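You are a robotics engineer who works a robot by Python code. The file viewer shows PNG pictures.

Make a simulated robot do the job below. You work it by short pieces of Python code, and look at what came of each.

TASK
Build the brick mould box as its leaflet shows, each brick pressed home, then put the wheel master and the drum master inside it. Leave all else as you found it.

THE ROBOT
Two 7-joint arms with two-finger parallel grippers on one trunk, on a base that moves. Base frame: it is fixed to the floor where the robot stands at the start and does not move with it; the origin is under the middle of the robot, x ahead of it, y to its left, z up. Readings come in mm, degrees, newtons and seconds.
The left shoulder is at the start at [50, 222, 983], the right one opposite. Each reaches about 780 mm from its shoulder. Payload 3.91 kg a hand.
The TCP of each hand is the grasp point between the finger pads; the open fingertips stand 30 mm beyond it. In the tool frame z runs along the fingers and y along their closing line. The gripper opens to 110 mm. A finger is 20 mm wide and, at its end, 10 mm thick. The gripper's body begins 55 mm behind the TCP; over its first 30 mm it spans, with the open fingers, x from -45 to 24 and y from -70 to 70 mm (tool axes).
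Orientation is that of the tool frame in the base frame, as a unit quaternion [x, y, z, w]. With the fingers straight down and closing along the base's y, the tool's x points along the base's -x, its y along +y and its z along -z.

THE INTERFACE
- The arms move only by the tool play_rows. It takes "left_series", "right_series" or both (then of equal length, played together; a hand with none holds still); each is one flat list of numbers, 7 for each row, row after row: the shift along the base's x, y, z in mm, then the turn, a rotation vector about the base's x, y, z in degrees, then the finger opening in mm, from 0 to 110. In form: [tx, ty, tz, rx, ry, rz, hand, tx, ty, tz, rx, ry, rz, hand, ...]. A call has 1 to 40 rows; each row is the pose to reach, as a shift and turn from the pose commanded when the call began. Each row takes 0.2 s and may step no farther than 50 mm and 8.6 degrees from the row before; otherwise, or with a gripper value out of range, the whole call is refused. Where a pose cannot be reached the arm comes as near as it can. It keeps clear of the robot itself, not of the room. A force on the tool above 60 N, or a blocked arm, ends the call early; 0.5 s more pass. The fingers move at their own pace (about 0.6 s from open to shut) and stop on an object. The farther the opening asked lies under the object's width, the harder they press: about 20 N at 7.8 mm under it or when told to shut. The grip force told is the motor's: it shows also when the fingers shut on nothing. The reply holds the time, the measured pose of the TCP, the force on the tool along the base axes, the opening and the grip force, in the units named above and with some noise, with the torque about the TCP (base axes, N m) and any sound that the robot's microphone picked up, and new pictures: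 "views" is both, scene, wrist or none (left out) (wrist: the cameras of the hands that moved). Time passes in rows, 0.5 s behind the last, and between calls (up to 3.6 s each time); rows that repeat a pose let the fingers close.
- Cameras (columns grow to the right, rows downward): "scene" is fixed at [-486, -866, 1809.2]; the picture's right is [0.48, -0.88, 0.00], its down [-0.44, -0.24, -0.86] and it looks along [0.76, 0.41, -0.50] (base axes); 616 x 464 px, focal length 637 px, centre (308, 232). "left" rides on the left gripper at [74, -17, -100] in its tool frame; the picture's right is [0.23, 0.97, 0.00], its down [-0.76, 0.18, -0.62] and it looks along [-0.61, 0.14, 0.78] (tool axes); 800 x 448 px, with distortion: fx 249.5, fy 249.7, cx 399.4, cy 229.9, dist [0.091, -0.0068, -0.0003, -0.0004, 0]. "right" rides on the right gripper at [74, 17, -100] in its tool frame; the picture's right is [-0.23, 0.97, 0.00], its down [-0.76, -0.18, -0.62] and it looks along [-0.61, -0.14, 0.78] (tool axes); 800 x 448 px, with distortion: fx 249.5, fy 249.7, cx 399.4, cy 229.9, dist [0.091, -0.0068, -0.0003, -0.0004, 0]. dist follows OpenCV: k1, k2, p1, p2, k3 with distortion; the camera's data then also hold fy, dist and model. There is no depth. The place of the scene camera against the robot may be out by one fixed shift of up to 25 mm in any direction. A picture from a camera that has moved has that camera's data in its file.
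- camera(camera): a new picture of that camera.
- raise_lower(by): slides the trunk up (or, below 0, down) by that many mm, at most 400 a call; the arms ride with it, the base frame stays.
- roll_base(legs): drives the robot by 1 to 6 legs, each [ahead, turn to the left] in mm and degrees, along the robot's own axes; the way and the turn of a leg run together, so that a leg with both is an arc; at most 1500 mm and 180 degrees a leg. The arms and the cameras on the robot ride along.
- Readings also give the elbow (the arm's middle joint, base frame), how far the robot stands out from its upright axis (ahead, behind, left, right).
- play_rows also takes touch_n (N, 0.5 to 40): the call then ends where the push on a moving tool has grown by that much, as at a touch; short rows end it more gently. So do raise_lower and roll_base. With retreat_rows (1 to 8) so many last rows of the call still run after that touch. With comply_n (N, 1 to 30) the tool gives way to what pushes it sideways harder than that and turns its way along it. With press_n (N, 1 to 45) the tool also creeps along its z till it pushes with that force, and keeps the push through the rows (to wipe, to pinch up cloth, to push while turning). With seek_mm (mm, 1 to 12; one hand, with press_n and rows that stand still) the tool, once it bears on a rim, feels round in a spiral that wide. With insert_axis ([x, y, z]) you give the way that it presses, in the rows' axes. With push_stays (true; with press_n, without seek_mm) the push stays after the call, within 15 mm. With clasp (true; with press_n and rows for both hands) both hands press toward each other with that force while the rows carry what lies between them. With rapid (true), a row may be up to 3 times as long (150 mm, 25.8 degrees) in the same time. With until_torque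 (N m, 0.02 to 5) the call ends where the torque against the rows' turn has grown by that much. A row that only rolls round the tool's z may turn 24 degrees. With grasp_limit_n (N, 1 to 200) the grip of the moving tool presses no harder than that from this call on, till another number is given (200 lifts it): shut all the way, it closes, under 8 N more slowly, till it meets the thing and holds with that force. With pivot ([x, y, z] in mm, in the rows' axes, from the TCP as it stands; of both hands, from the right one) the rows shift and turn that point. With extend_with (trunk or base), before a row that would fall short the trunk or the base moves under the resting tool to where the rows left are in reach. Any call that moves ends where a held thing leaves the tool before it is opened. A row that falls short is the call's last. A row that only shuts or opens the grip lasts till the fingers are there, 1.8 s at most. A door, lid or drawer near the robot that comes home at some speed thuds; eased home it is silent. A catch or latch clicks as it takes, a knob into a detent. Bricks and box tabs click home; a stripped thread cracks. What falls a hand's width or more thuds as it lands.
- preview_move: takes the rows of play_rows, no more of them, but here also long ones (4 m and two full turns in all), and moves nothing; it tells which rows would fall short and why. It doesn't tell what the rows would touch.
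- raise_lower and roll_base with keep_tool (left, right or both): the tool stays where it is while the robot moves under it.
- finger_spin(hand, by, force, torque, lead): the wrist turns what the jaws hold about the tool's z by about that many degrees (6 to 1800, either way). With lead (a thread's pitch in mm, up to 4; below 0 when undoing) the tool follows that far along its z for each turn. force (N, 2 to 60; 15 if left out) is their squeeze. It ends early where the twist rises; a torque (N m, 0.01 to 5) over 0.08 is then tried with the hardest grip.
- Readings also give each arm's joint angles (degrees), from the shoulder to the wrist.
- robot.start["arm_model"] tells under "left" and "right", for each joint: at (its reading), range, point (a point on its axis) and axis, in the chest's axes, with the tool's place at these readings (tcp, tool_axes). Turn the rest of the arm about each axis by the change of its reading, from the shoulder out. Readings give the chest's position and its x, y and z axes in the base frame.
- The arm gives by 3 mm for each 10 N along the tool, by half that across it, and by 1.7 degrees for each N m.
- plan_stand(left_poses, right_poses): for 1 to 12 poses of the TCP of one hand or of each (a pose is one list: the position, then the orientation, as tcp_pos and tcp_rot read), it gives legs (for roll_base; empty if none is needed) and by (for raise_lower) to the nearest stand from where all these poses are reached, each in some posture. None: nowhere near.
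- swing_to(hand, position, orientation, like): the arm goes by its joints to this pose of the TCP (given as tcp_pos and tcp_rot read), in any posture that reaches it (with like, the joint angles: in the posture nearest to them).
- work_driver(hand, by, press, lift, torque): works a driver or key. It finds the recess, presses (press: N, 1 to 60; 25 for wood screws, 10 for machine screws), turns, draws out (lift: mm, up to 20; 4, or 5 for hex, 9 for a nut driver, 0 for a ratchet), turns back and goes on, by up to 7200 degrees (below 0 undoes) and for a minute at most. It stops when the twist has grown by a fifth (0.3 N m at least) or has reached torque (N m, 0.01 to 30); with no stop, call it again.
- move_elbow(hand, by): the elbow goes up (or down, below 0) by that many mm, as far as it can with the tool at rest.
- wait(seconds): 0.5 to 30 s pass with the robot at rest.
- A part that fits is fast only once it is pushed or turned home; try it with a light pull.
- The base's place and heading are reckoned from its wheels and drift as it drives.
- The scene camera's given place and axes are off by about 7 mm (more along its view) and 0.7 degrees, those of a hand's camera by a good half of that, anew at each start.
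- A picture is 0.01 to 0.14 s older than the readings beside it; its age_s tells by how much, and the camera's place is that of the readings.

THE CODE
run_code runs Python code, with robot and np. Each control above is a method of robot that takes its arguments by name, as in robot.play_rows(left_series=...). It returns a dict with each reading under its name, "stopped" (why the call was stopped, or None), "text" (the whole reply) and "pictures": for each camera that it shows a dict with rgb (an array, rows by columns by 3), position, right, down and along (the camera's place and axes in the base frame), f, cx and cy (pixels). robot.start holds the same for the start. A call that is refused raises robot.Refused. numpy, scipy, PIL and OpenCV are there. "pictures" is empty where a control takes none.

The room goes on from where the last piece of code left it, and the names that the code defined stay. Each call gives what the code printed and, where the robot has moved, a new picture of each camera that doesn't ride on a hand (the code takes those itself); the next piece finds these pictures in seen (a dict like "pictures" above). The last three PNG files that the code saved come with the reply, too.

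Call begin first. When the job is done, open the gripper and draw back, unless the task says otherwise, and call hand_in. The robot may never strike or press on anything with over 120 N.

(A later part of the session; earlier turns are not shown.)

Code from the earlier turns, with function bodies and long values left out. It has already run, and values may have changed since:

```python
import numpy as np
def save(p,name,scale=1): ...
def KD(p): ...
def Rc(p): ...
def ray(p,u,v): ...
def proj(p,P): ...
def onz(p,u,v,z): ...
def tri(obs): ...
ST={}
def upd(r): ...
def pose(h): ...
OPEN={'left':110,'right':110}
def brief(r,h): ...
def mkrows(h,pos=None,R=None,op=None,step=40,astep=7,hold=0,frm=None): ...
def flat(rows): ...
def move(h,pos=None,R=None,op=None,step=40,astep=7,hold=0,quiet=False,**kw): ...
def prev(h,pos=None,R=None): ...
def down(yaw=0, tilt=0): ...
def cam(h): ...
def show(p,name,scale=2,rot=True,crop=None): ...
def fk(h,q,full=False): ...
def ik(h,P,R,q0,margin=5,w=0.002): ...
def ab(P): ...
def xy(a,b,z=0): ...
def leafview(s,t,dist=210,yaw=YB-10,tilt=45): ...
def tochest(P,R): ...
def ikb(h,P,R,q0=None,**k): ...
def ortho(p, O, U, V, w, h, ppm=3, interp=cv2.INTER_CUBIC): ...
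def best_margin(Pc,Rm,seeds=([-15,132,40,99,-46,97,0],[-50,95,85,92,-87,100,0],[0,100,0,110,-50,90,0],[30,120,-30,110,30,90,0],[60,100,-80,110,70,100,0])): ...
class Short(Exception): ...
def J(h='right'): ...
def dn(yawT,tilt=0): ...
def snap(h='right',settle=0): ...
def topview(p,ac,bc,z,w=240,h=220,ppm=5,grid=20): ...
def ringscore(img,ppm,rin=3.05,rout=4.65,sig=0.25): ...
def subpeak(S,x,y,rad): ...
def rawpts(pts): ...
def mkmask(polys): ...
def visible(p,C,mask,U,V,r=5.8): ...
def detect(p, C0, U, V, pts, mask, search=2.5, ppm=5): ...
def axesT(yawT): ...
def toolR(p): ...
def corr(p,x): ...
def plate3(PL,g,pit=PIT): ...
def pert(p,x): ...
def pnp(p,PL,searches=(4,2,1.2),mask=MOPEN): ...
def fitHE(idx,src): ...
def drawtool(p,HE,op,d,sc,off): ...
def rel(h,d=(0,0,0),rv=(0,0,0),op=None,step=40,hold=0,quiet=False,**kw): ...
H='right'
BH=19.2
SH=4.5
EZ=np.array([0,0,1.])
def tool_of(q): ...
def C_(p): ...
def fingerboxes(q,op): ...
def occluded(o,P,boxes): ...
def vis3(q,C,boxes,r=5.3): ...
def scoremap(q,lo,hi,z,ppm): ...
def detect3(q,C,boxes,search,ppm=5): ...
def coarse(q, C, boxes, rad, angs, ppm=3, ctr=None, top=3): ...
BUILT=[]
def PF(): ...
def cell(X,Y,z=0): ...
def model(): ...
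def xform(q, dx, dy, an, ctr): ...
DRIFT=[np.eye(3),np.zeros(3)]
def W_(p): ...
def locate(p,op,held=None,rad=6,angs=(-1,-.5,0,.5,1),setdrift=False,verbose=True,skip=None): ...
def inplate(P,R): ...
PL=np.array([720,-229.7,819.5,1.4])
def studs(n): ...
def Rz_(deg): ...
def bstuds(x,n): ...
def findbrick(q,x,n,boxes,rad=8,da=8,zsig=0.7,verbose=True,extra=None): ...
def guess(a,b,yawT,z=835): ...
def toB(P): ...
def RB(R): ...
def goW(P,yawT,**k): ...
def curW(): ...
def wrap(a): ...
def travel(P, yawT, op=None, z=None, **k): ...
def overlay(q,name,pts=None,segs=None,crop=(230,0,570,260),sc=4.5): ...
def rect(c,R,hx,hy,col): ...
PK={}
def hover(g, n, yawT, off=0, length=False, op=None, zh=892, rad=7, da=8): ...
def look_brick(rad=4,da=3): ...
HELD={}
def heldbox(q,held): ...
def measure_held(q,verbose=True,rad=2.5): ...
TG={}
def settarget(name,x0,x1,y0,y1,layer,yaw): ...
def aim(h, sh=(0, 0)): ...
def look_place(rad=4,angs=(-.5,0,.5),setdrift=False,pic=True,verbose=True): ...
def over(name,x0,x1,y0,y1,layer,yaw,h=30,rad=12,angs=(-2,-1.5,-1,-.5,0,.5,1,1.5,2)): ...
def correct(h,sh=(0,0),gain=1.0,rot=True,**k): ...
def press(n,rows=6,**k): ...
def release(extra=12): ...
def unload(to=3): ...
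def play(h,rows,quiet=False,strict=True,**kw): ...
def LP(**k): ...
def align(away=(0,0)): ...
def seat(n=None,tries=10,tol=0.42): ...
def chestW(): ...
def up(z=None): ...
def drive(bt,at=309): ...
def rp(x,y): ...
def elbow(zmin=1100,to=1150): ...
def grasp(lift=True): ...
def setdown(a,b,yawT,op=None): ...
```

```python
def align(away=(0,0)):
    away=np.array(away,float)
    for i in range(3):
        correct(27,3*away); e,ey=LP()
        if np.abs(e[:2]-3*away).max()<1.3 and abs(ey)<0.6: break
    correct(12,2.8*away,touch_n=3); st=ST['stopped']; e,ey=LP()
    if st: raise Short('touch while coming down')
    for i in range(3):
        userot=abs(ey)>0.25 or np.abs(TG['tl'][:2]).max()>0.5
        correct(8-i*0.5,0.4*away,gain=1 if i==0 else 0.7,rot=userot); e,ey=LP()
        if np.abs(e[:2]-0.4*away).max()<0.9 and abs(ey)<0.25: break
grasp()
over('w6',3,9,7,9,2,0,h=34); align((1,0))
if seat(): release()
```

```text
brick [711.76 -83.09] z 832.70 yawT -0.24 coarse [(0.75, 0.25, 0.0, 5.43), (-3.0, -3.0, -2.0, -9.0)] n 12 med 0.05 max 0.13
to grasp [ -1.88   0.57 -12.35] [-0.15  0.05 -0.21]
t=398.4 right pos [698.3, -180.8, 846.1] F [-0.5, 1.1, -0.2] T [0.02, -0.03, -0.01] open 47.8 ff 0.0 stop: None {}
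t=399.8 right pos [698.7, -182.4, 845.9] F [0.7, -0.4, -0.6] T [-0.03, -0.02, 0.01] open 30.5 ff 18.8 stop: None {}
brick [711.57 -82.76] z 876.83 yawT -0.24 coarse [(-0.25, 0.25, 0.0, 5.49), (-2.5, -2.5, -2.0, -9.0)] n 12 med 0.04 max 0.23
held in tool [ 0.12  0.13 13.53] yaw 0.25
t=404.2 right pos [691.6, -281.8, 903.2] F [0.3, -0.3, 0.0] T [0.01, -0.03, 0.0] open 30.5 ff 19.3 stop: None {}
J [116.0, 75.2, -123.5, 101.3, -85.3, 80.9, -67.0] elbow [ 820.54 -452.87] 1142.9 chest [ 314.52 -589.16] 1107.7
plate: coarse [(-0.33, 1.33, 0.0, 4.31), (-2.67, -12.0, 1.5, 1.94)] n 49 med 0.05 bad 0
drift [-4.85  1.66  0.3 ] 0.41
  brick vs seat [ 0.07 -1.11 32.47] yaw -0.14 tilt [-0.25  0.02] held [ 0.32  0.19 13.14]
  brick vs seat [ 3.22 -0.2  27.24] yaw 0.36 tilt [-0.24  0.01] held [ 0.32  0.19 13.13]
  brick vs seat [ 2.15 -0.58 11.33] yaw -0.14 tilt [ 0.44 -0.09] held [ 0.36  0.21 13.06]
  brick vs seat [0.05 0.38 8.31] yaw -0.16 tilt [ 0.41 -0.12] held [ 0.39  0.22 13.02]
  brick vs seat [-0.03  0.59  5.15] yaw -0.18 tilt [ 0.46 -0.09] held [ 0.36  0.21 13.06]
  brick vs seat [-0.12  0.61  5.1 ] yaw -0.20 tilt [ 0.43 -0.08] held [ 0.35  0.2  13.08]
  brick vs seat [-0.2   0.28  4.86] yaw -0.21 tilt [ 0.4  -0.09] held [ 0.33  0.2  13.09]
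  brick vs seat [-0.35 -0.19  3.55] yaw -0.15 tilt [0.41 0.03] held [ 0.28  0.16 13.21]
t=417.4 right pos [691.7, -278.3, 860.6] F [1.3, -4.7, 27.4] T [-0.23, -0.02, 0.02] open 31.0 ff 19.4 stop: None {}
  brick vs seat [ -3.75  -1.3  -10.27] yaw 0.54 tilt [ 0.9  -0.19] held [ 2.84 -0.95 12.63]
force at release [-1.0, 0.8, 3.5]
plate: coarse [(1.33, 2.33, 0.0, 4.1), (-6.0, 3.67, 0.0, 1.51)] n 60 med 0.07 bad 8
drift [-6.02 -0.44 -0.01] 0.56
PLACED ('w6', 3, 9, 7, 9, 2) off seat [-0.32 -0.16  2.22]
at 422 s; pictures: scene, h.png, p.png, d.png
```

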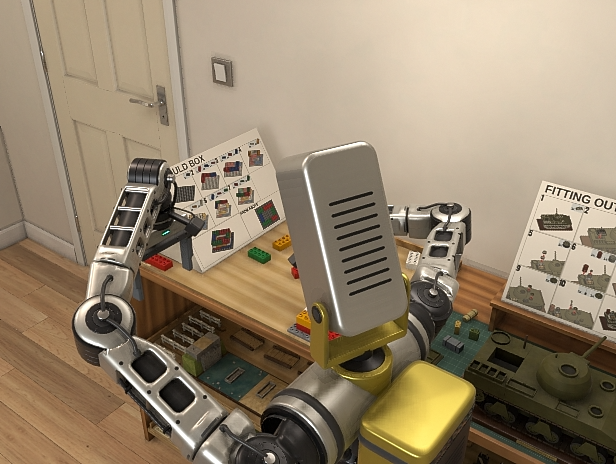

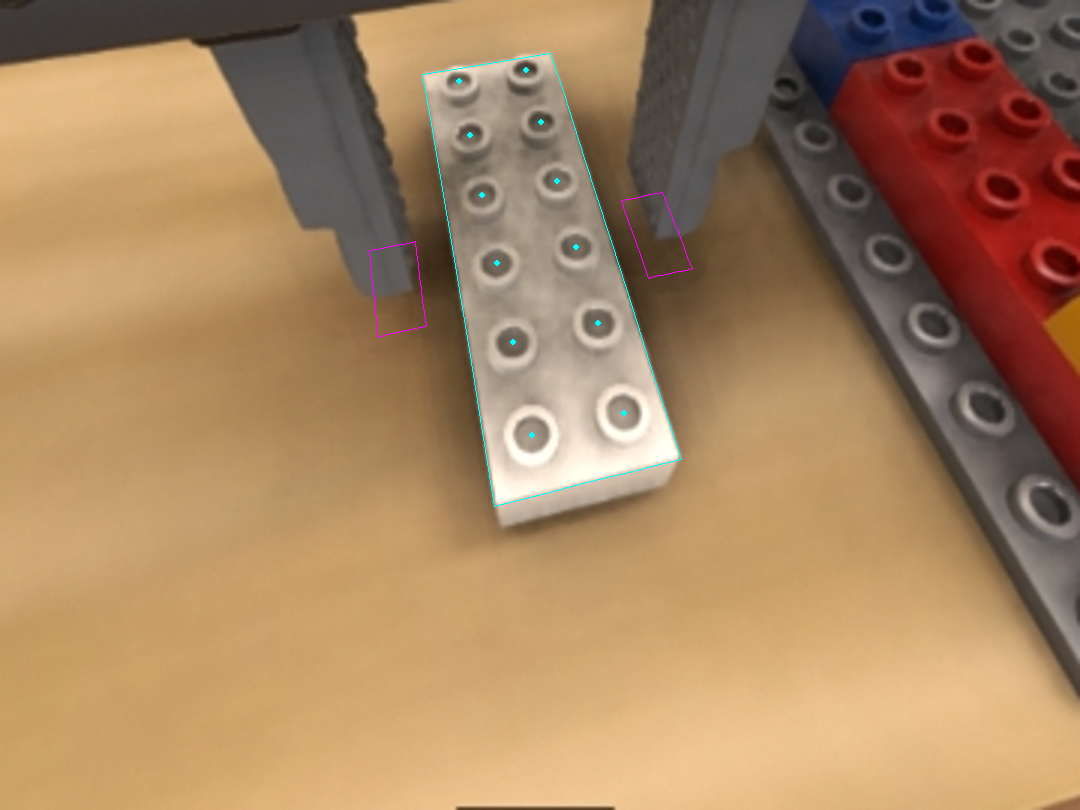

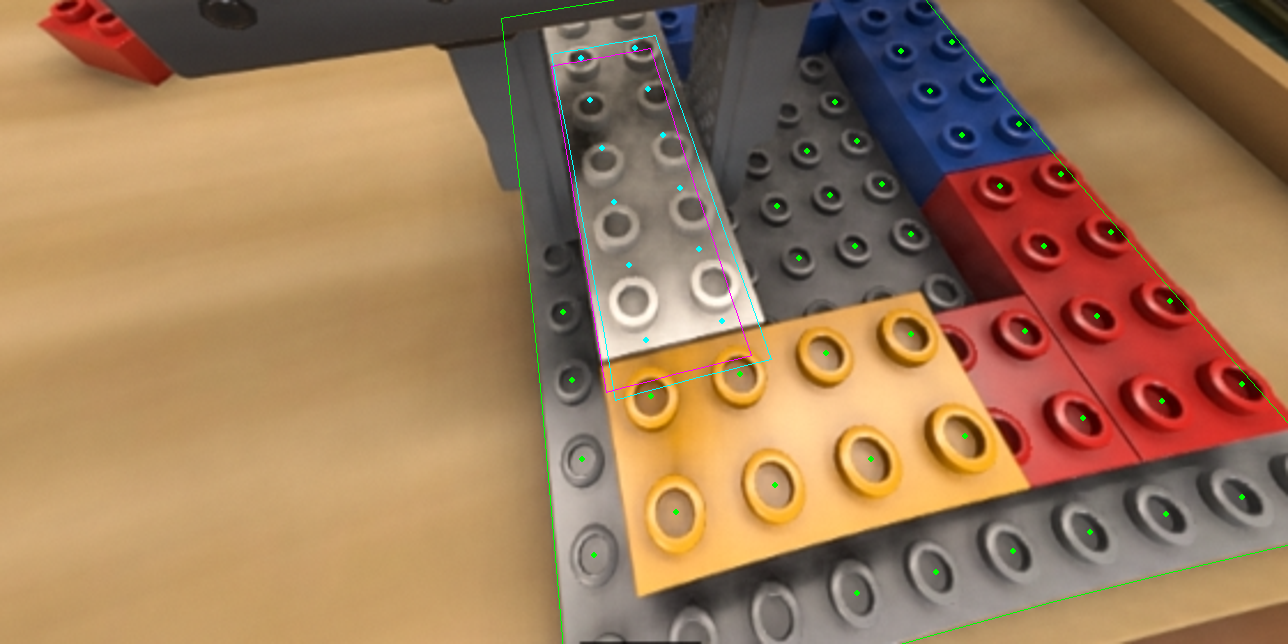

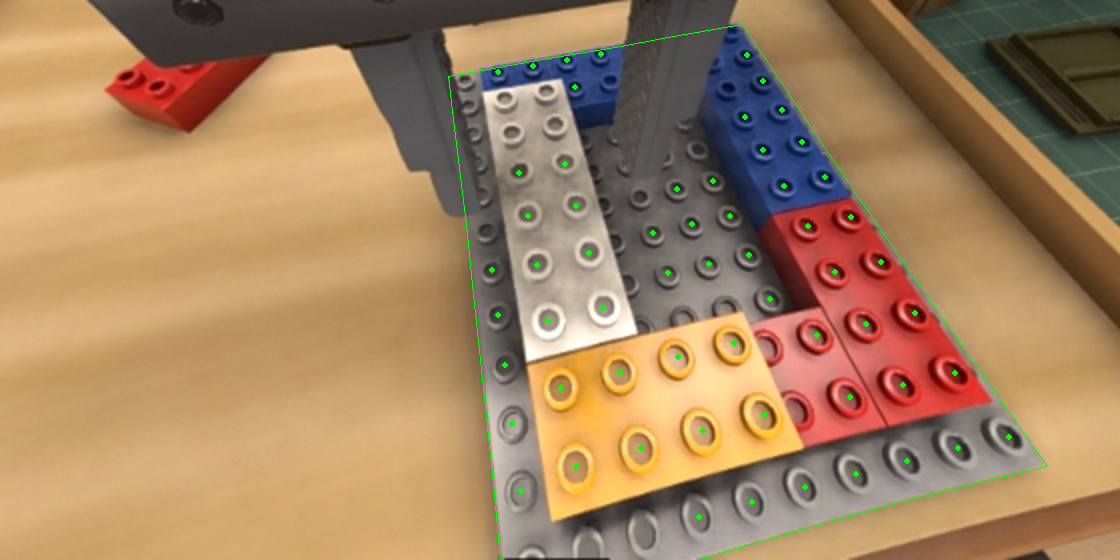

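```python
def skipmask(b):
    n,x0,x1,y0,y1,l=b; return np.array([(x0<=i<x1 and y0<=j<y1) for i in range(12) for j in range(10)])
def check(b,q=None,op=None):
    n,x0,x1,y0,y1,l=b; op=OPEN[H] if op is None else op
    q=locate(snap(),op,setdrift=True,skip=skipmask(b),verbose=False) if q is None else q
    c=cell((x0+x1)/2,(y0+y1)/2,l*BH+SH)
    x=findbrick(q,np.r_[c,PL[3]-7.85+(0 if x1-x0>y1-y0 else 90)],max(x1-x0,y1-y0),fingerboxes(q,op),rad=2.5,da=1,zsig=3)
    e=PF()[1].T@(x[:3]-c); print('CHECK',b,'off seat',e); return q,e
def tamp(b,yaw=0,force=42,at=None):
    n,x0,x1,y0,y1,l=b; X,Y=at or ((x0+x1)/2,(y0+y1)/2); c=cell(X,Y,l*BH+SH)
    P,_=curW()
    if np.linalg.norm(P[:2]-c[:2])>10: travel(c+EZ*48,PL[3]+yaw,op=0)
    else: goW(c+EZ*48,PL[3]+yaw,op=0,hold=3,quiet=True)
    q=locate(snap(),0,setdrift=True,skip=skipmask(b),verbose=False); Pt,Rt=tool_of(q)
    d=DRIFT[0].T@(c+EZ*37-Pt); print('to tamp',d); rel(H,d,step=4,hold=1,quiet=True)
    rel(H,(0,0,-9),step=1,touch_n=3,quiet=True)
    r=press(force,rows=6); click='heard' in r
    unload(2); rel(H,(0,0,25),step=8,quiet=True); rel(H,(0,0,5),op=70,hold=3,quiet=True)
    q,e=check(b); C,B,h=model()
    overlay(q,'d.png',[(C[vis3(q,C,B+fingerboxes(q,70))],(0,255,0))],rect(*PF(),96,80,(0,255,0)),crop=(120,0,680,280),sc=2)
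    return click,e
check(BUILT[-1])
print(tamp(BUILT[-1]))
```

```text
brick [ 718.58 -181.97] z 860.22 yawT 1.28 coarse [(0.75, -0.5, 0.0, 5.09), (-2.5, -2.5, -1.0, -9.0)] n 12 med 0.05 max 0.17
CHECK ('w6', 3, 9, 7, 9, 2) off seat [-0.25 -0.25  2.32]
to tamp [ -0.81  -0.31 -11.3 ]
t=427.1 right pos [692.4, -277.1, 887.5] F [4.8, -8.6, 43.0] T [-0.44, 0.11, 0.03] open 0.2 ff 16.5 stop: None {'heard': 'click'}
  >> ['heard: click']
unloaded [0.4, 1.1, 2.8]
brick [ 718.72 -181.65] z 858.06 yawT 1.32 coarse [(0.0, 0.0, 0.0, 5.64), (-2.5, -2.5, -1.0, -9.0)] n 12 med 0.03 max 0.17
CHECK ('w6', 3, 9, 7, 9, 2) off seat [-0.1   0.07  0.16]
(True, array([-0.1 ,  0.07,  0.16]))
at 433 s; pictures: scene, d.png
```

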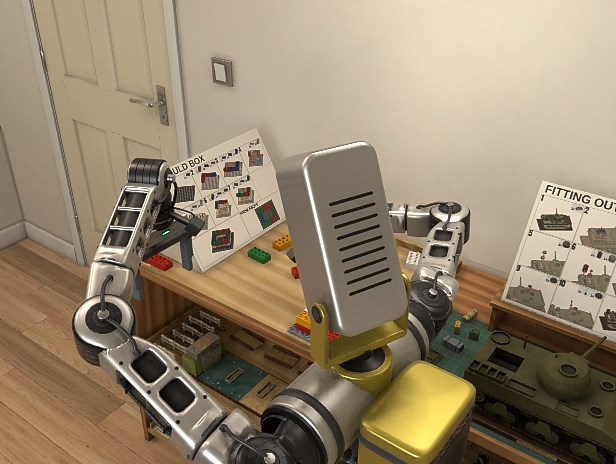

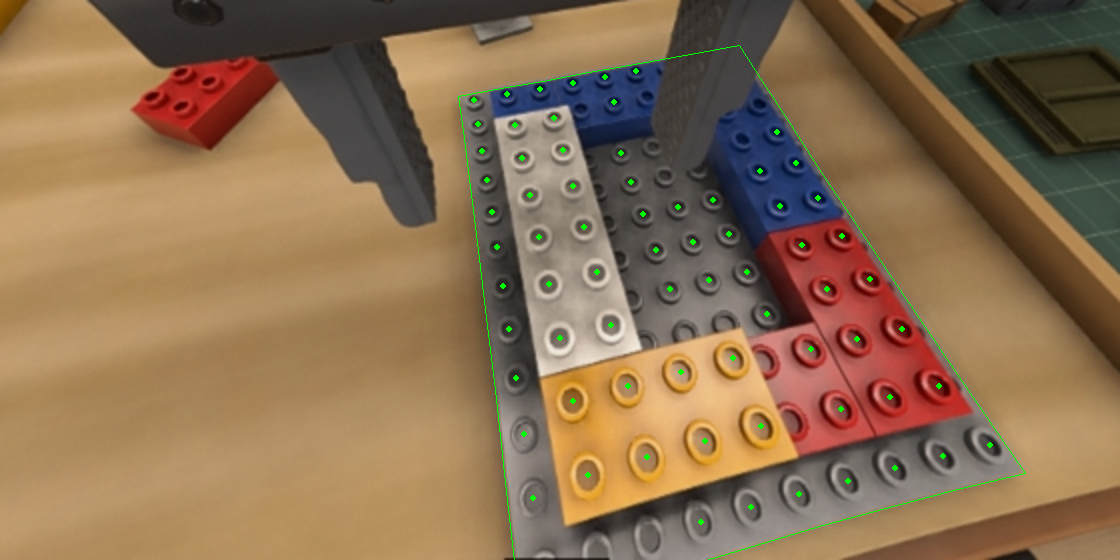

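```python
def seat(n=None,tries=12,tol=0.42):
    n=n or (20 if HELD['n']==6 else 28); O,Rp=PF(); M=DRIFT[0].T@Rp
    rel(H,M@np.r_[-0.6*TG['e'][:2],0],hold=0,quiet=True)
    for i in range(tries):
        r=rel(H,(0,0,-(TG['e'][2]-2.5) if i==0 else -5),step=0.7,hold=1,touch_n=3,quiet=True); e,ey=LP()
        if e[2]>6 or e[2]<2: print('ODD HEIGHT'); return False
        if np.abs(e[:2]).max()<tol or e[2]<3.9:
            press(10,rows=3,quiet=True); e,ey=LP()
            if e[2]<4.05 and np.abs(e[:2]).max()<0.55: break
            unload(1)
        rv=np.array([0,0,-ey if abs(ey)>0.2 else 0])
        play(H,[[0,0,2,0,0,0,OPEN[H]],list(M@np.r_[-0.8*e[:2],2.5])+list(rv)+[OPEN[H]]],quiet=True)
    else: print('NOT LINED UP'); return False
    r=press(n,rows=4); TG['click']='heard' in r and 'click' in r['heard']
    return True
def finish(extra=12,yaw=None):
    unload(2); w=HELD['w']+extra
    play(H,[[0]*6+[w]]*2,quiet=True); b=TG['b']; BUILT.append(b); HELD.clear()
    rel(H,(0,0,45),step=12,hold=1,quiet=True)
    q,e=check(b); C,B,h=model()
    overlay(q,'d.png',[(C[vis3(q,C,B+fingerboxes(q,w))],(0,255,0))],rect(*PF(),96,80,(0,255,0)),crop=(120,0,680,280),sc=2)
    if not TG['click'] or e[2]>0.7:
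        assert np.abs(e[:2]).max()<0.8 and e[2]<4.2
        print('tamp',tamp(b,yaw=TG['yawT']-PL[3]))
travel(xy(880,-300,950),-93,op=72); elbow()
drive(-260,at=310)
hover(guess(926,108,-3),4,-93,length=True,op=71,zh=895,rad=10)
```

```text
t=437.7 right pos [834.9, -419.9, 949.0] F [0.6, 0.2, -0.4] T [-0.05, -0.03, -0.03] open 72.0 ff 0.1 stop: None {}
J [117.4, 102.7, -105.2, 95.6, -94.7, 102.0, -3.6] elbow [ 829.49 -576.31] 1081.6 chest [ 313.98 -588.23] 1106.7
J [61.2, 104.3, -62.9, 95.6, -83.2, 88.3, -4.0] elbow [ 826.12 -585.56] 1144.5 chest [ 314.11 -588.41] 1111.9
drove [[331.9994874381921, 0]] None (array([ 309.96, -262.24]), np.float64(90.59108507913822))
t=445.5 right pos [938.2, -21.9, 893.8] F [0.3, 0.4, -0.6] T [0.01, 0.01, -0.01] open 71.1 ff 0.1 stop: None {}
J [56.6, 84.6, -57.7, 68.7, -92.3, 88.2, -13.3] elbow [ 831.12 -163.52] 1092.9 chest [ 314.52 -258.26] 1110.2
brick [927.49 108.49] z 833.49 yawT -4.56 coarse [(1.25, -0.25, -2.0, 4.75), (3.25, 6.75, -2.0, 1.7)] n 8 med 0.04 max 0.17
to grasp [  2.25   0.71 -47.96] [ 0.04 -0.18 -1.85]
at 446 s; pictures: scene, h.png
```

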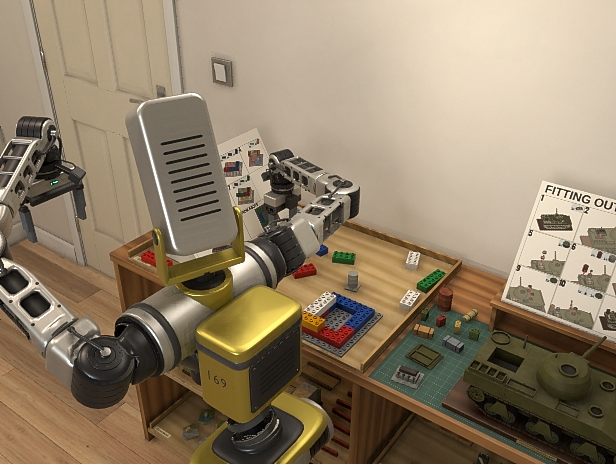

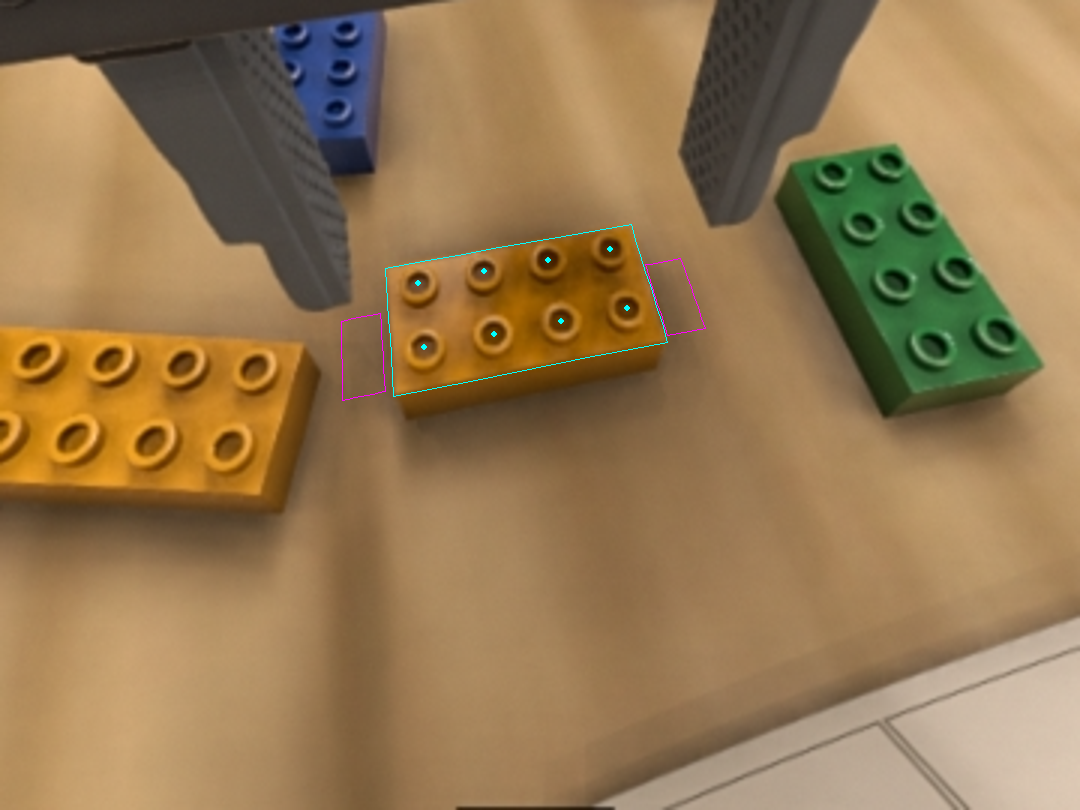

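```python
PK['mid']=20; PK['dz']=13.8
grasp()
travel(xy(820,90,960),0); elbow()
drive(-590,at=309)
over('y4a',9,11,5,9,2,0,h=34); align((1,0))
if seat(): finish()
```

```text
brick [927.21 108.44] z 833.50 yawT -4.35 coarse [(-0.5, -0.5, 0.0, 4.66), (-3.0, -3.0, -2.0, -9.0)] n 8 med 0.03 max 0.06
to grasp [ -0.12   0.14 -47.42] [-0.16  0.21  0.12]
brick [927.14 108.19] z 831.87 yawT -4.52 coarse [(0.0, 0.0, 0.0, 4.11), (-3.0, -3.0, -2.0, -9.0)] n 8 med 0.04 max 0.10
to grasp [ -0.13  -0.27 -19.18] [ 0.07 -0.25  0.03]
t=448.4 right pos [941.2, -20.7, 846.1] F [-0.3, 1.0, 0.1] T [0.0, -0.01, -0.01] open 71.1 ff 0.1 stop: None {}
t=449.7 right pos [941.0, -21.1, 845.8] F [0.2, -0.4, -0.4] T [0.02, -0.01, 0.01] open 62.4 ff 18.7 stop: None {}
brick [927.61 108.81] z 878.55 yawT -4.52 coarse [(0.0, -0.75, 0.0, 4.46), (-2.5, -2.5, -2.0, -9.0)] n 8 med 0.05 max 0.20
held in tool [-0.31  0.15 13.19] yaw 90.05
t=456.8 right pos [833.4, -24.5, 960.4] F [-0.1, -0.2, -0.2] T [0.02, -0.01, -0.02] open 62.4 ff 19.3 stop: None {}
J [57.3, 92.4, -51.1, 97.4, -88.1, 96.1, -83.8] elbow [ 836.16 -197.14] 1116.5 chest [ 314.62 -258.25] 1110.2
drove [[-328.15773699798996, 0]] None (array([ 312.63, -599.49]), np.float64(90.62024317464854))
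t=462.8 right pos [753.5, -302.4, 906.0] F [0.2, -0.2, -0.3] T [0.0, -0.01, 0.0] open 62.4 ff 19.5 stop: None {}
J [54.0, 79.8, -51.4, 93.6, -95.7, 93.2, -79.1] elbow [ 831.04 -479.19] 1076.6 chest [ 314.69 -596.31] 1110.5
plate: coarse [(1.33, -3.67, -0.5, 4.34), (3.33, 12.0, -0.5, 3.16)] n 38 med 0.05 bad 0
drift [-6.69  4.83  0.6 ] 0.82
  brick vs seat [-1.27  3.43 34.78] yaw 0.14 tilt [0.36 0.17] held [-0.39  0.23 13.3 ]
  brick vs seat [ 3.07  0.72 25.39] yaw 0.38 tilt [-0.11 -0.05] held [-0.31  0.23 13.18]
  brick vs seat [ 2.69 -0.16 11.74] yaw -0.11 tilt [0.11 0.13] held [-0.28  0.24 13.18]
  brick vs seat [-0.16  0.06  8.55] yaw -0.08 tilt [0.1  0.12] held [-0.32  0.24 13.23]
  brick vs seat [-0.23  0.04  3.87] yaw -0.10 tilt [0.17 0.08] held [-0.3   0.24 13.18]
  brick vs seat [-0.27 -0.03  3.62] yaw -0.22 tilt [ 0.38 -0.03] held [-0.3   0.24 13.18]
t=470.3 right pos [754.5, -306.2, 870.1] F [-0.5, -3.9, 23.7] T [-0.24, 0.03, 0.07] open 62.5 ff 19.7 stop: None {'heard': 'click'}
  >> ['heard: click']
unloaded [-0.1, 0.0, 3.8]
brick [ 783.05 -196.14] z 857.98 yawT 91.28 coarse [(0.0, 0.0, 0.0, 4.54), (-2.5, -2.5, -1.0, -9.0)] n 8 med 0.03 max 0.09
CHECK ('y4a', 9, 11, 5, 9, 2) off seat [-0.15  0.01  0.08]
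at 475 s; pictures: scene, h.png, p.png, d.png
```

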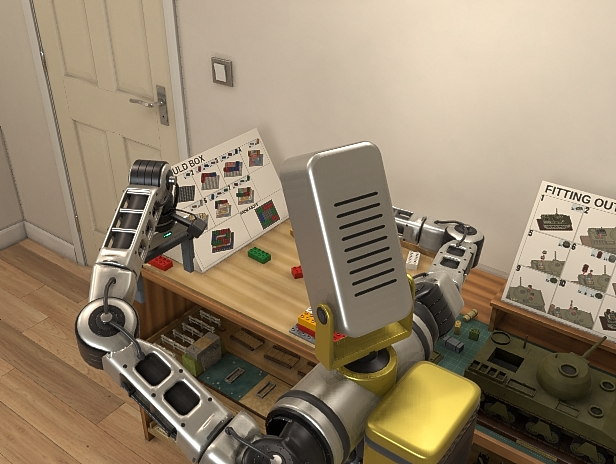

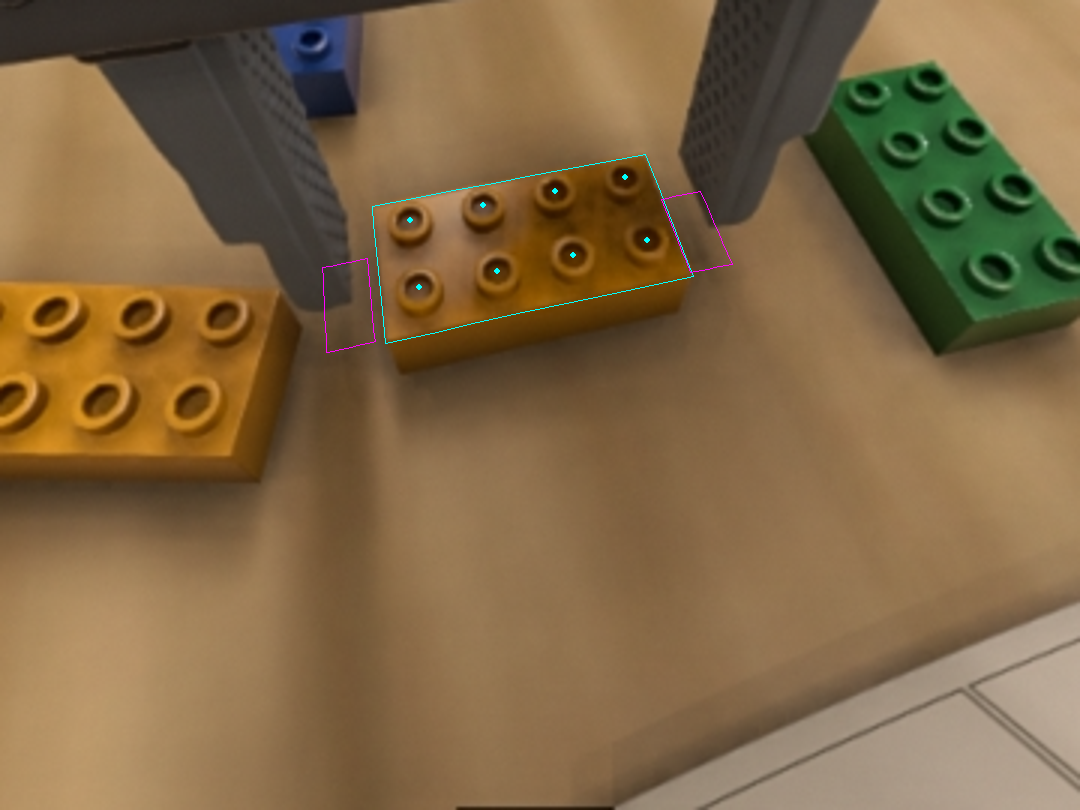

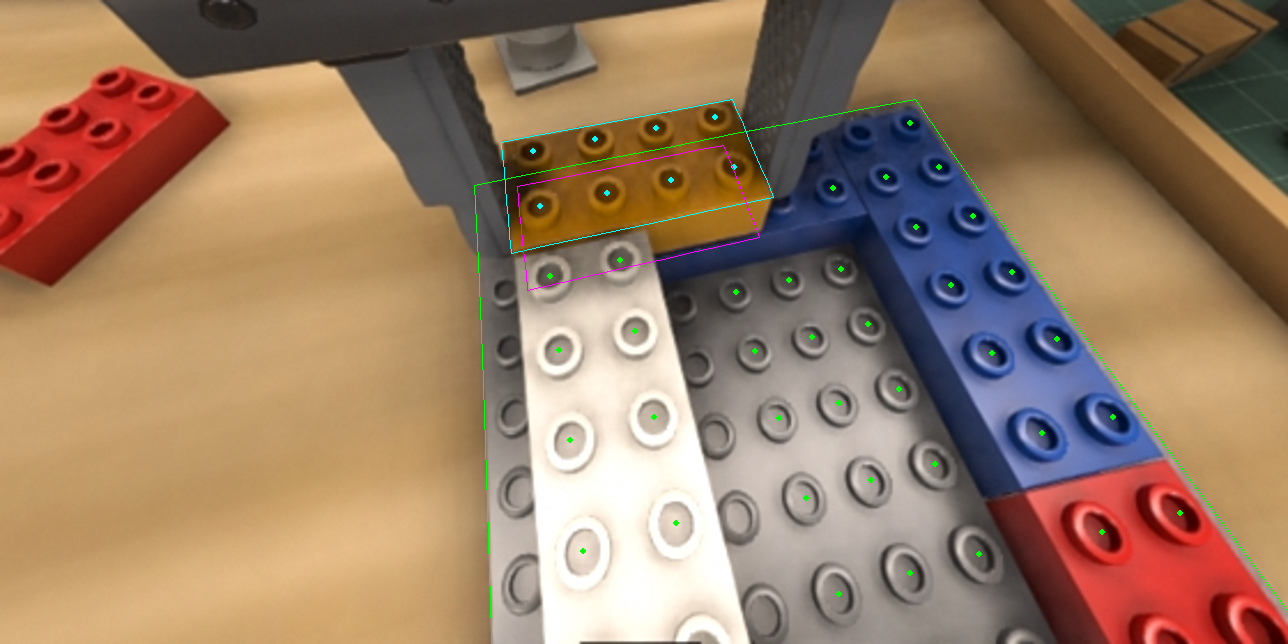

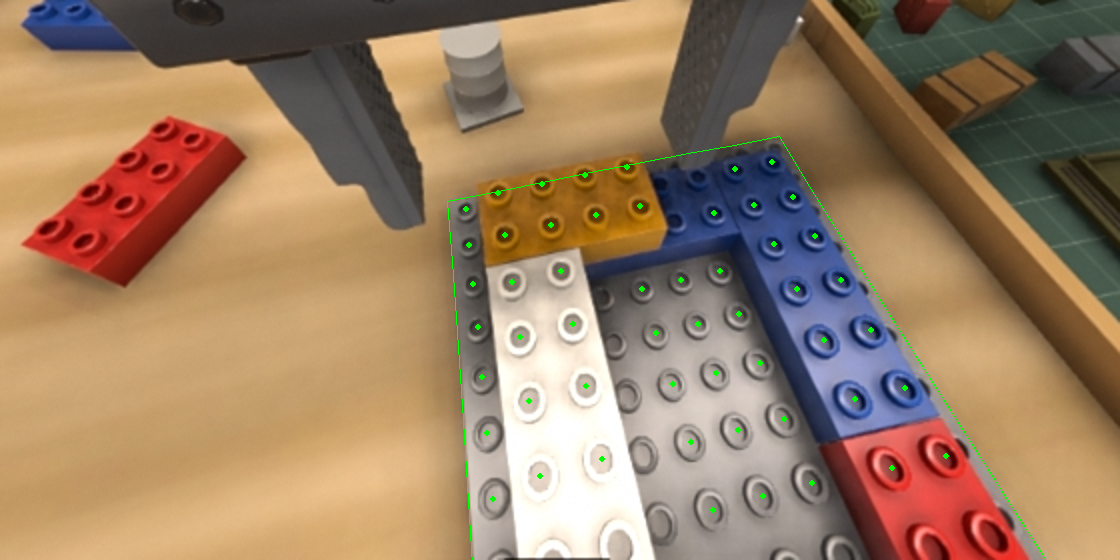

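```python
travel(xy(945,-330,935),0,op=110); elbow()
pa=snap(); qa=W_(pa); show(pa,'a.png')
x1=findbrick(qa,guess(903,-332,7),4,fingerboxes(qa,110),rad=9,zsig=2)
x2=findbrick(qa,guess(1020,-335,-6),6,fingerboxes(qa,110),rad=9,zsig=2)
topview(qa,980,-310,828,w=280,h=180,ppm=5).save('b.png')
```

```text
t=477.9 right pos [893.0, -470.8, 934.9] F [0.3, 0.0, -0.9] T [-0.02, -0.03, -0.03] open 109.8 ff 0.0 stop: None {}
J [51.1, 108.7, -62.6, 84.8, -77.5, 81.6, -110.5] elbow [ 823.61 -601.04] 1163.5 chest [ 315.2  -596.34] 1108.1
brick [ 907.55 -325.58] z 831.72 yawT 8.33 coarse [(4.75, 6.0, 1.0, 4.25), (4.5, -9.0, -1.0, 1.92)] n 8 med 0.06 max 0.15
brick [1022.21 -327.31] z 832.07 yawT -6.56 coarse [(1.25, 7.75, -1.0, 2.98), (-2.75, -7.5, 0.0, 1.92)] n 12 med 0.02 max 0.09
at 478 s; pictures: scene, a.png, b.png
```

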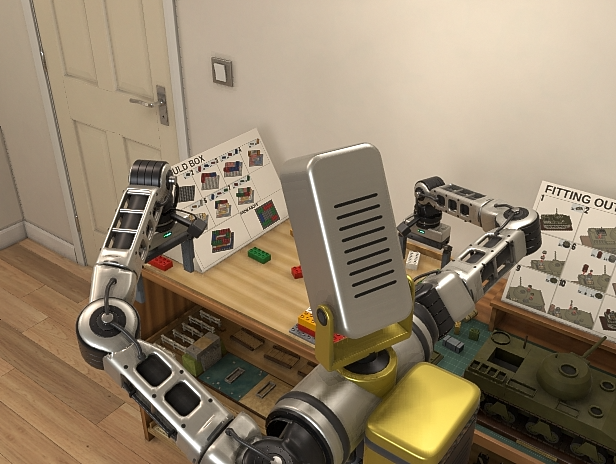

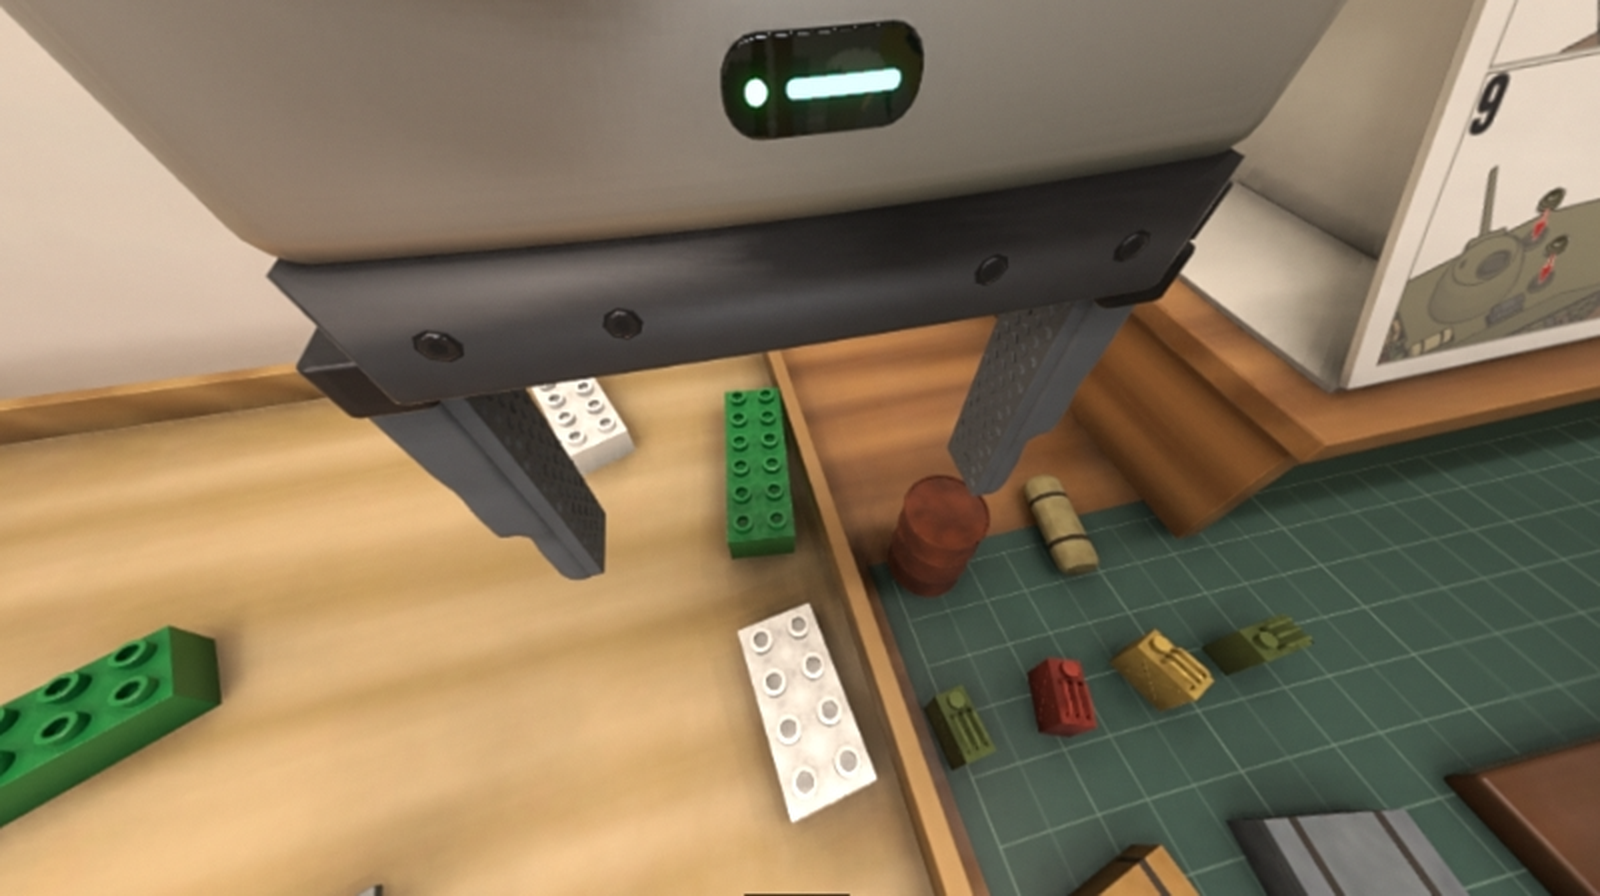

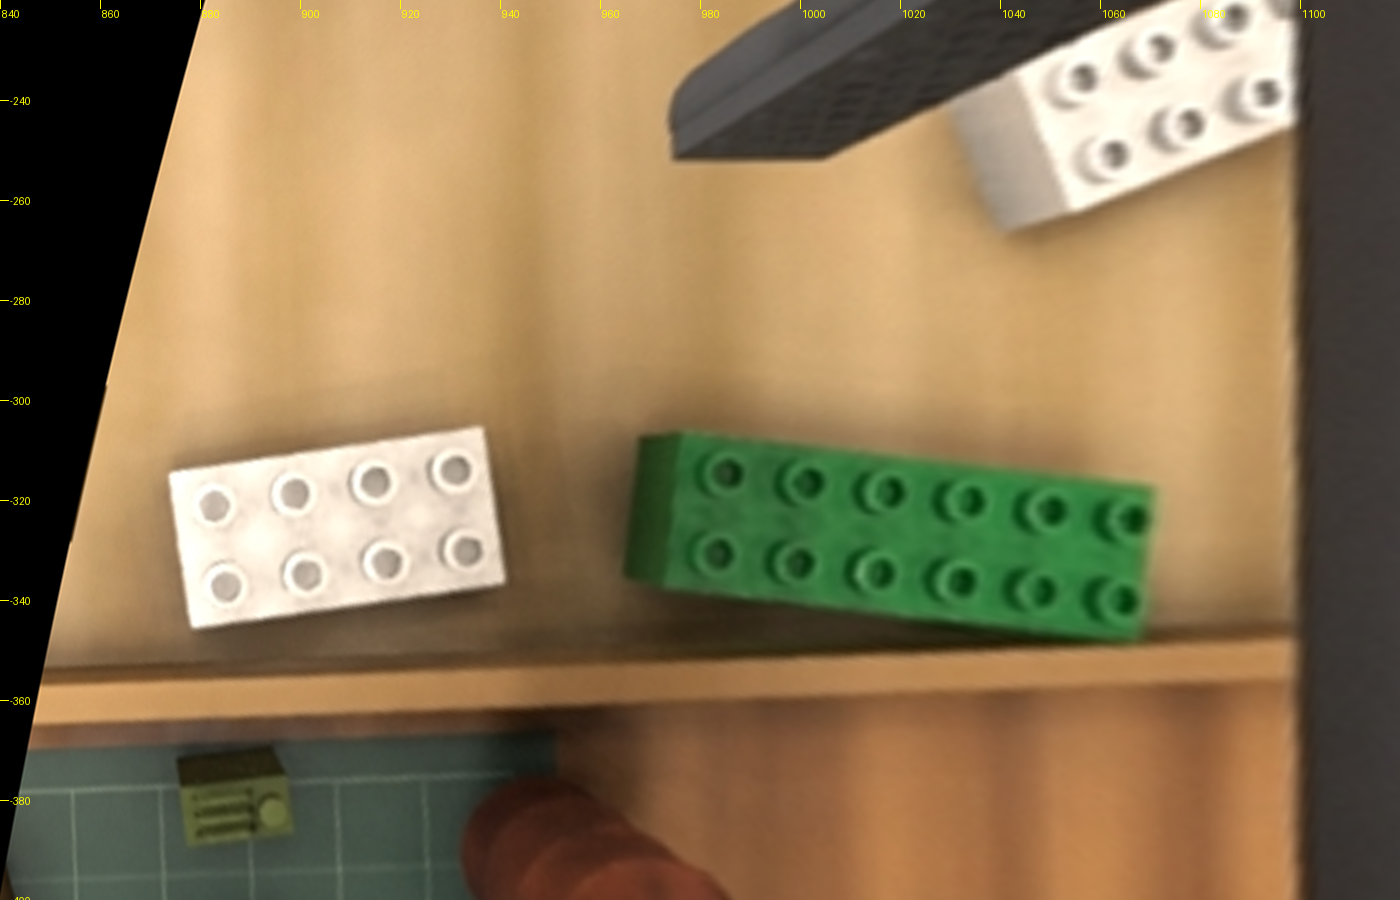

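```python
hover(guess(907.5,-325.6,8.3),4,-81.7,length=True,op=78,zh=905)
PK['mid']=20; PK['dz']=13.2
grasp()
def setdown(a,b,yawT,op=None):
    travel(xy(a,b,865),yawT,z=920)
    r=rel(H,(0,0,-24),step=2,touch_n=3,quiet=True); assert r['stopped']
    play(H,[[0]*6+[op or HELD['w']+14]]*3,quiet=True); HELD.clear()
    rel(H,(0,0,45),step=12,hold=1,quiet=True)
setdown(915,-262,-81.7)
hover(guess(915,-262,8.3),4,8.3,op=48,zh=895)
```

```text
t=482.3 right pos [858.3, -461.7, 904.0] F [-0.4, 0.3, 0.0] T [0.01, -0.01, 0.0] open 77.7 ff 0.1 stop: None {}
J [45.6, 110.5, -64.7, 93.8, -76.0, 72.4, -22.4] elbow [ 822.43 -598.38] 1177.6 chest [ 315.22 -595.73] 1108.8
brick [ 908.56 -325.23] z 832.95 yawT 8.36 coarse [(1.0, 0.0, 0.0, 5.46), (4.0, 7.0, 0.0, 1.96)] n 8 med 0.02 max 0.05
to grasp [ -1.26   3.28 -57.87] [-0.19 -0.28 -0.11]
brick [ 908.11 -325.  ] z 832.82 yawT 8.25 coarse [(-0.5, 0.0, 0.0, 5.52), (-3.0, -3.0, -2.0, -9.0)] n 8 med 0.02 max 0.08
to grasp [ -0.6   -1.39 -58.49] [ 0.17  0.02 -0.02]
brick [ 907.83 -324.96] z 832.63 yawT 8.20 coarse [(-0.25, 0.0, 0.0, 5.44), (-3.0, -3.0, -2.0, -9.0)] n 8 med 0.06 max 0.16
to grasp [  0.55  -1.55 -20.18] [ 0.29 -0.11 -0.15]
t=485.5 right pos [855.6, -458.9, 844.5] F [0.4, -0.1, 0.0] T [0.02, 0.02, -0.03] open 77.7 ff 0.0 stop: None {}
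t=486.9 right pos [855.6, -458.9, 844.2] F [-0.8, 0.5, -0.4] T [-0.01, 0.01, 0.0] open 62.6 ff 18.9 stop: None {}
brick [ 907.25 -325.63] z 878.69 yawT 8.26 coarse [(0.0, 0.5, 0.0, 5.62), (-2.5, -2.5, -2.0, -9.0)] n 8 med 0.04 max 0.27
held in tool [ 0.77  0.17 12.74] yaw 89.99
t=491.1 right pos [874.0, -397.6, 863.3] F [0.7, 0.4, 0.0] T [-0.02, -0.01, 0.0] open 62.6 ff 18.8 stop: None {}
J [40.0, 94.7, -55.3, 80.6, -83.9, 75.8, -20.5] elbow [ 835.29 -542.3 ] 1122.9 chest [ 315.22 -595.73] 1108.5
t=501.1 right pos [874.2, -396.8, 893.6] F [-0.5, 0.2, -0.3] T [0.01, -0.01, 0.0] open 47.8 ff 0.0 stop: None {}
J [39.1, 96.1, -49.9, 81.0, -83.4, 80.2, -110.5] elbow [ 835.73 -545.47] 1133.7 chest [ 315.22 -595.73] 1108.5
brick [ 915.16 -261.96] z 833.16 yawT 8.28 coarse [(0.5, 0.0, 0.0, 5.44), (-6.75, -2.5, 0.0, 1.82)] n 8 med 0.03 max 0.07
to grasp [ -0.22  -0.83 -47.74] [-0.13 -0.11  0.09]
at 501 s; pictures: scene, h.png
```

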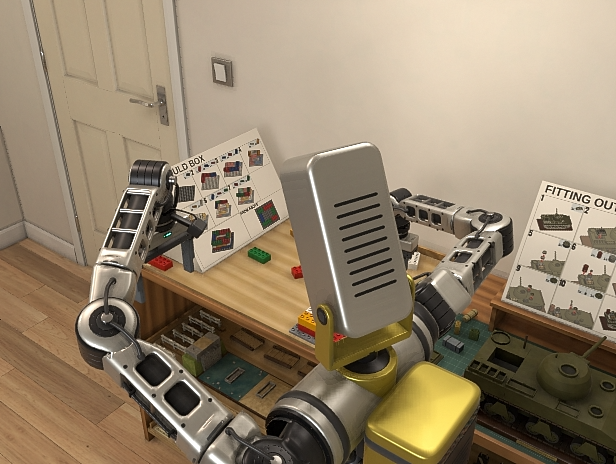

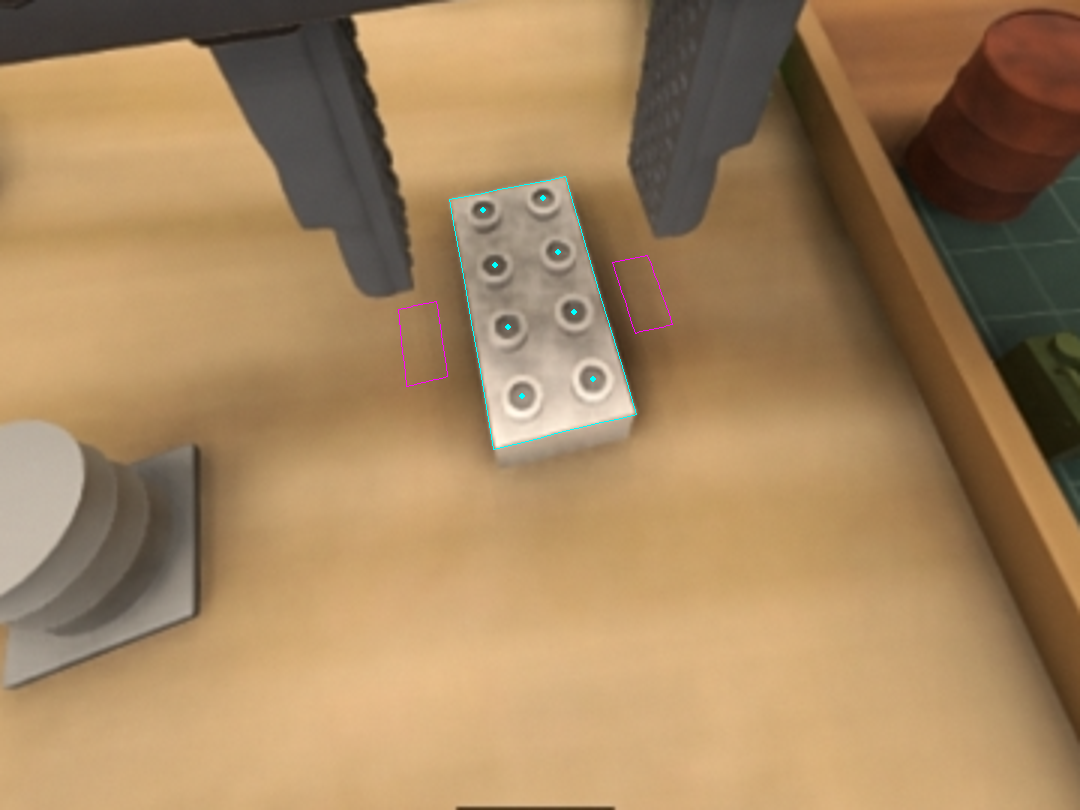

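```python
PK['mid']=12
grasp()
over('w4b',1,3,1,5,2,-90,h=34); align((0,-1))
if seat(): finish()
```

```text
brick [ 914.58 -262.79] z 832.83 yawT 8.24 coarse [(-0.5, -0.75, 0.0, 5.37), (-3.0, -3.0, -2.0, -9.0)] n 8 med 0.01 max 0.06
to grasp [ -0.55  -0.79 -13.34] [-0.11 -0.25  0.04]
t=503.3 right pos [874.8, -397.2, 845.2] F [-0.3, -0.7, 1.2] T [-0.01, -0.01, 0.01] open 47.8 ff 0.1 stop: None {}
t=504.4 right pos [874.8, -397.2, 845.1] F [0.2, -0.4, 1.2] T [-0.02, 0.03, 0.0] open 30.5 ff 19.9 stop: None {}
brick [ 915.27 -262.77] z 878.62 yawT 8.17 coarse [(0.25, 0.0, 0.0, 5.19), (-2.5, -2.5, -2.0, -9.0)] n 8 med 0.03 max 0.18
held in tool [ 0.2   0.16 12.28] yaw -0.05
t=511.0 right pos [617.9, -358.1, 904.0] F [0.1, 1.3, -1.5] T [0.03, -0.02, 0.01] open 30.5 ff 19.9 stop: None {}
J [41.2, 83.7, -42.3, 125.7, -94.1, 91.9, 39.5] elbow [ 831.83 -504.01] 1084.4 chest [ 315.02 -596.46] 1109.6
plate: coarse [(1.0, -0.67, 0.0, 4.67), (-12.0, 2.67, -2.0, 1.74)] n 43 med 0.06 bad 0
drift [-5.39  7.35 -0.05] 1.39
  brick vs seat [-1.5  -0.79 33.58] yaw 0.55 tilt [-0.05  0.31] held [ 0.24  0.08 12.25]
  brick vs seat [ 0.75 -3.12 27.4 ] yaw -0.53 tilt [-0.05  0.31] held [ 0.25  0.08 12.23]
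  brick vs seat [ 0.71 -3.35 11.63] yaw -0.02 tilt [ 0.28 -0.08] held [ 0.01  0.04 12.61]
  brick vs seat [-0.2  -0.61  7.42] yaw -0.02 tilt [ 0.27 -0.03] held [ 0.02  0.03 12.6 ]
  brick vs seat [-0.27 -0.09  3.59] yaw -0.04 tilt [ 0.27 -0.08] held [ 0.    0.04 12.63]
  brick vs seat [-0.3  -0.14  3.11] yaw -0.06 tilt [ 0.32 -0.12] held [-0.04  0.03 12.7 ]
t=518.1 right pos [619.8, -356.7, 870.3] F [2.1, -3.3, 25.3] T [-0.12, 0.03, -0.02] open 30.5 ff 20.0 stop: None {'heard': 'click'}
  >> ['heard: click']
unloaded [1.4, 0.3, 2.4]
brick [ 656.68 -263.11] z 858.03 yawT 91.30 coarse [(0.0, 0.0, 0.0, 6.0), (-2.5, -2.5, -1.0, -9.0)] n 8 med 0.04 max 0.09
CHECK ('w4b', 1, 3, 1, 5, 2) off seat [-0.12  0.15  0.13]
at 523 s; pictures: scene, h.png, p.png, d.png
```

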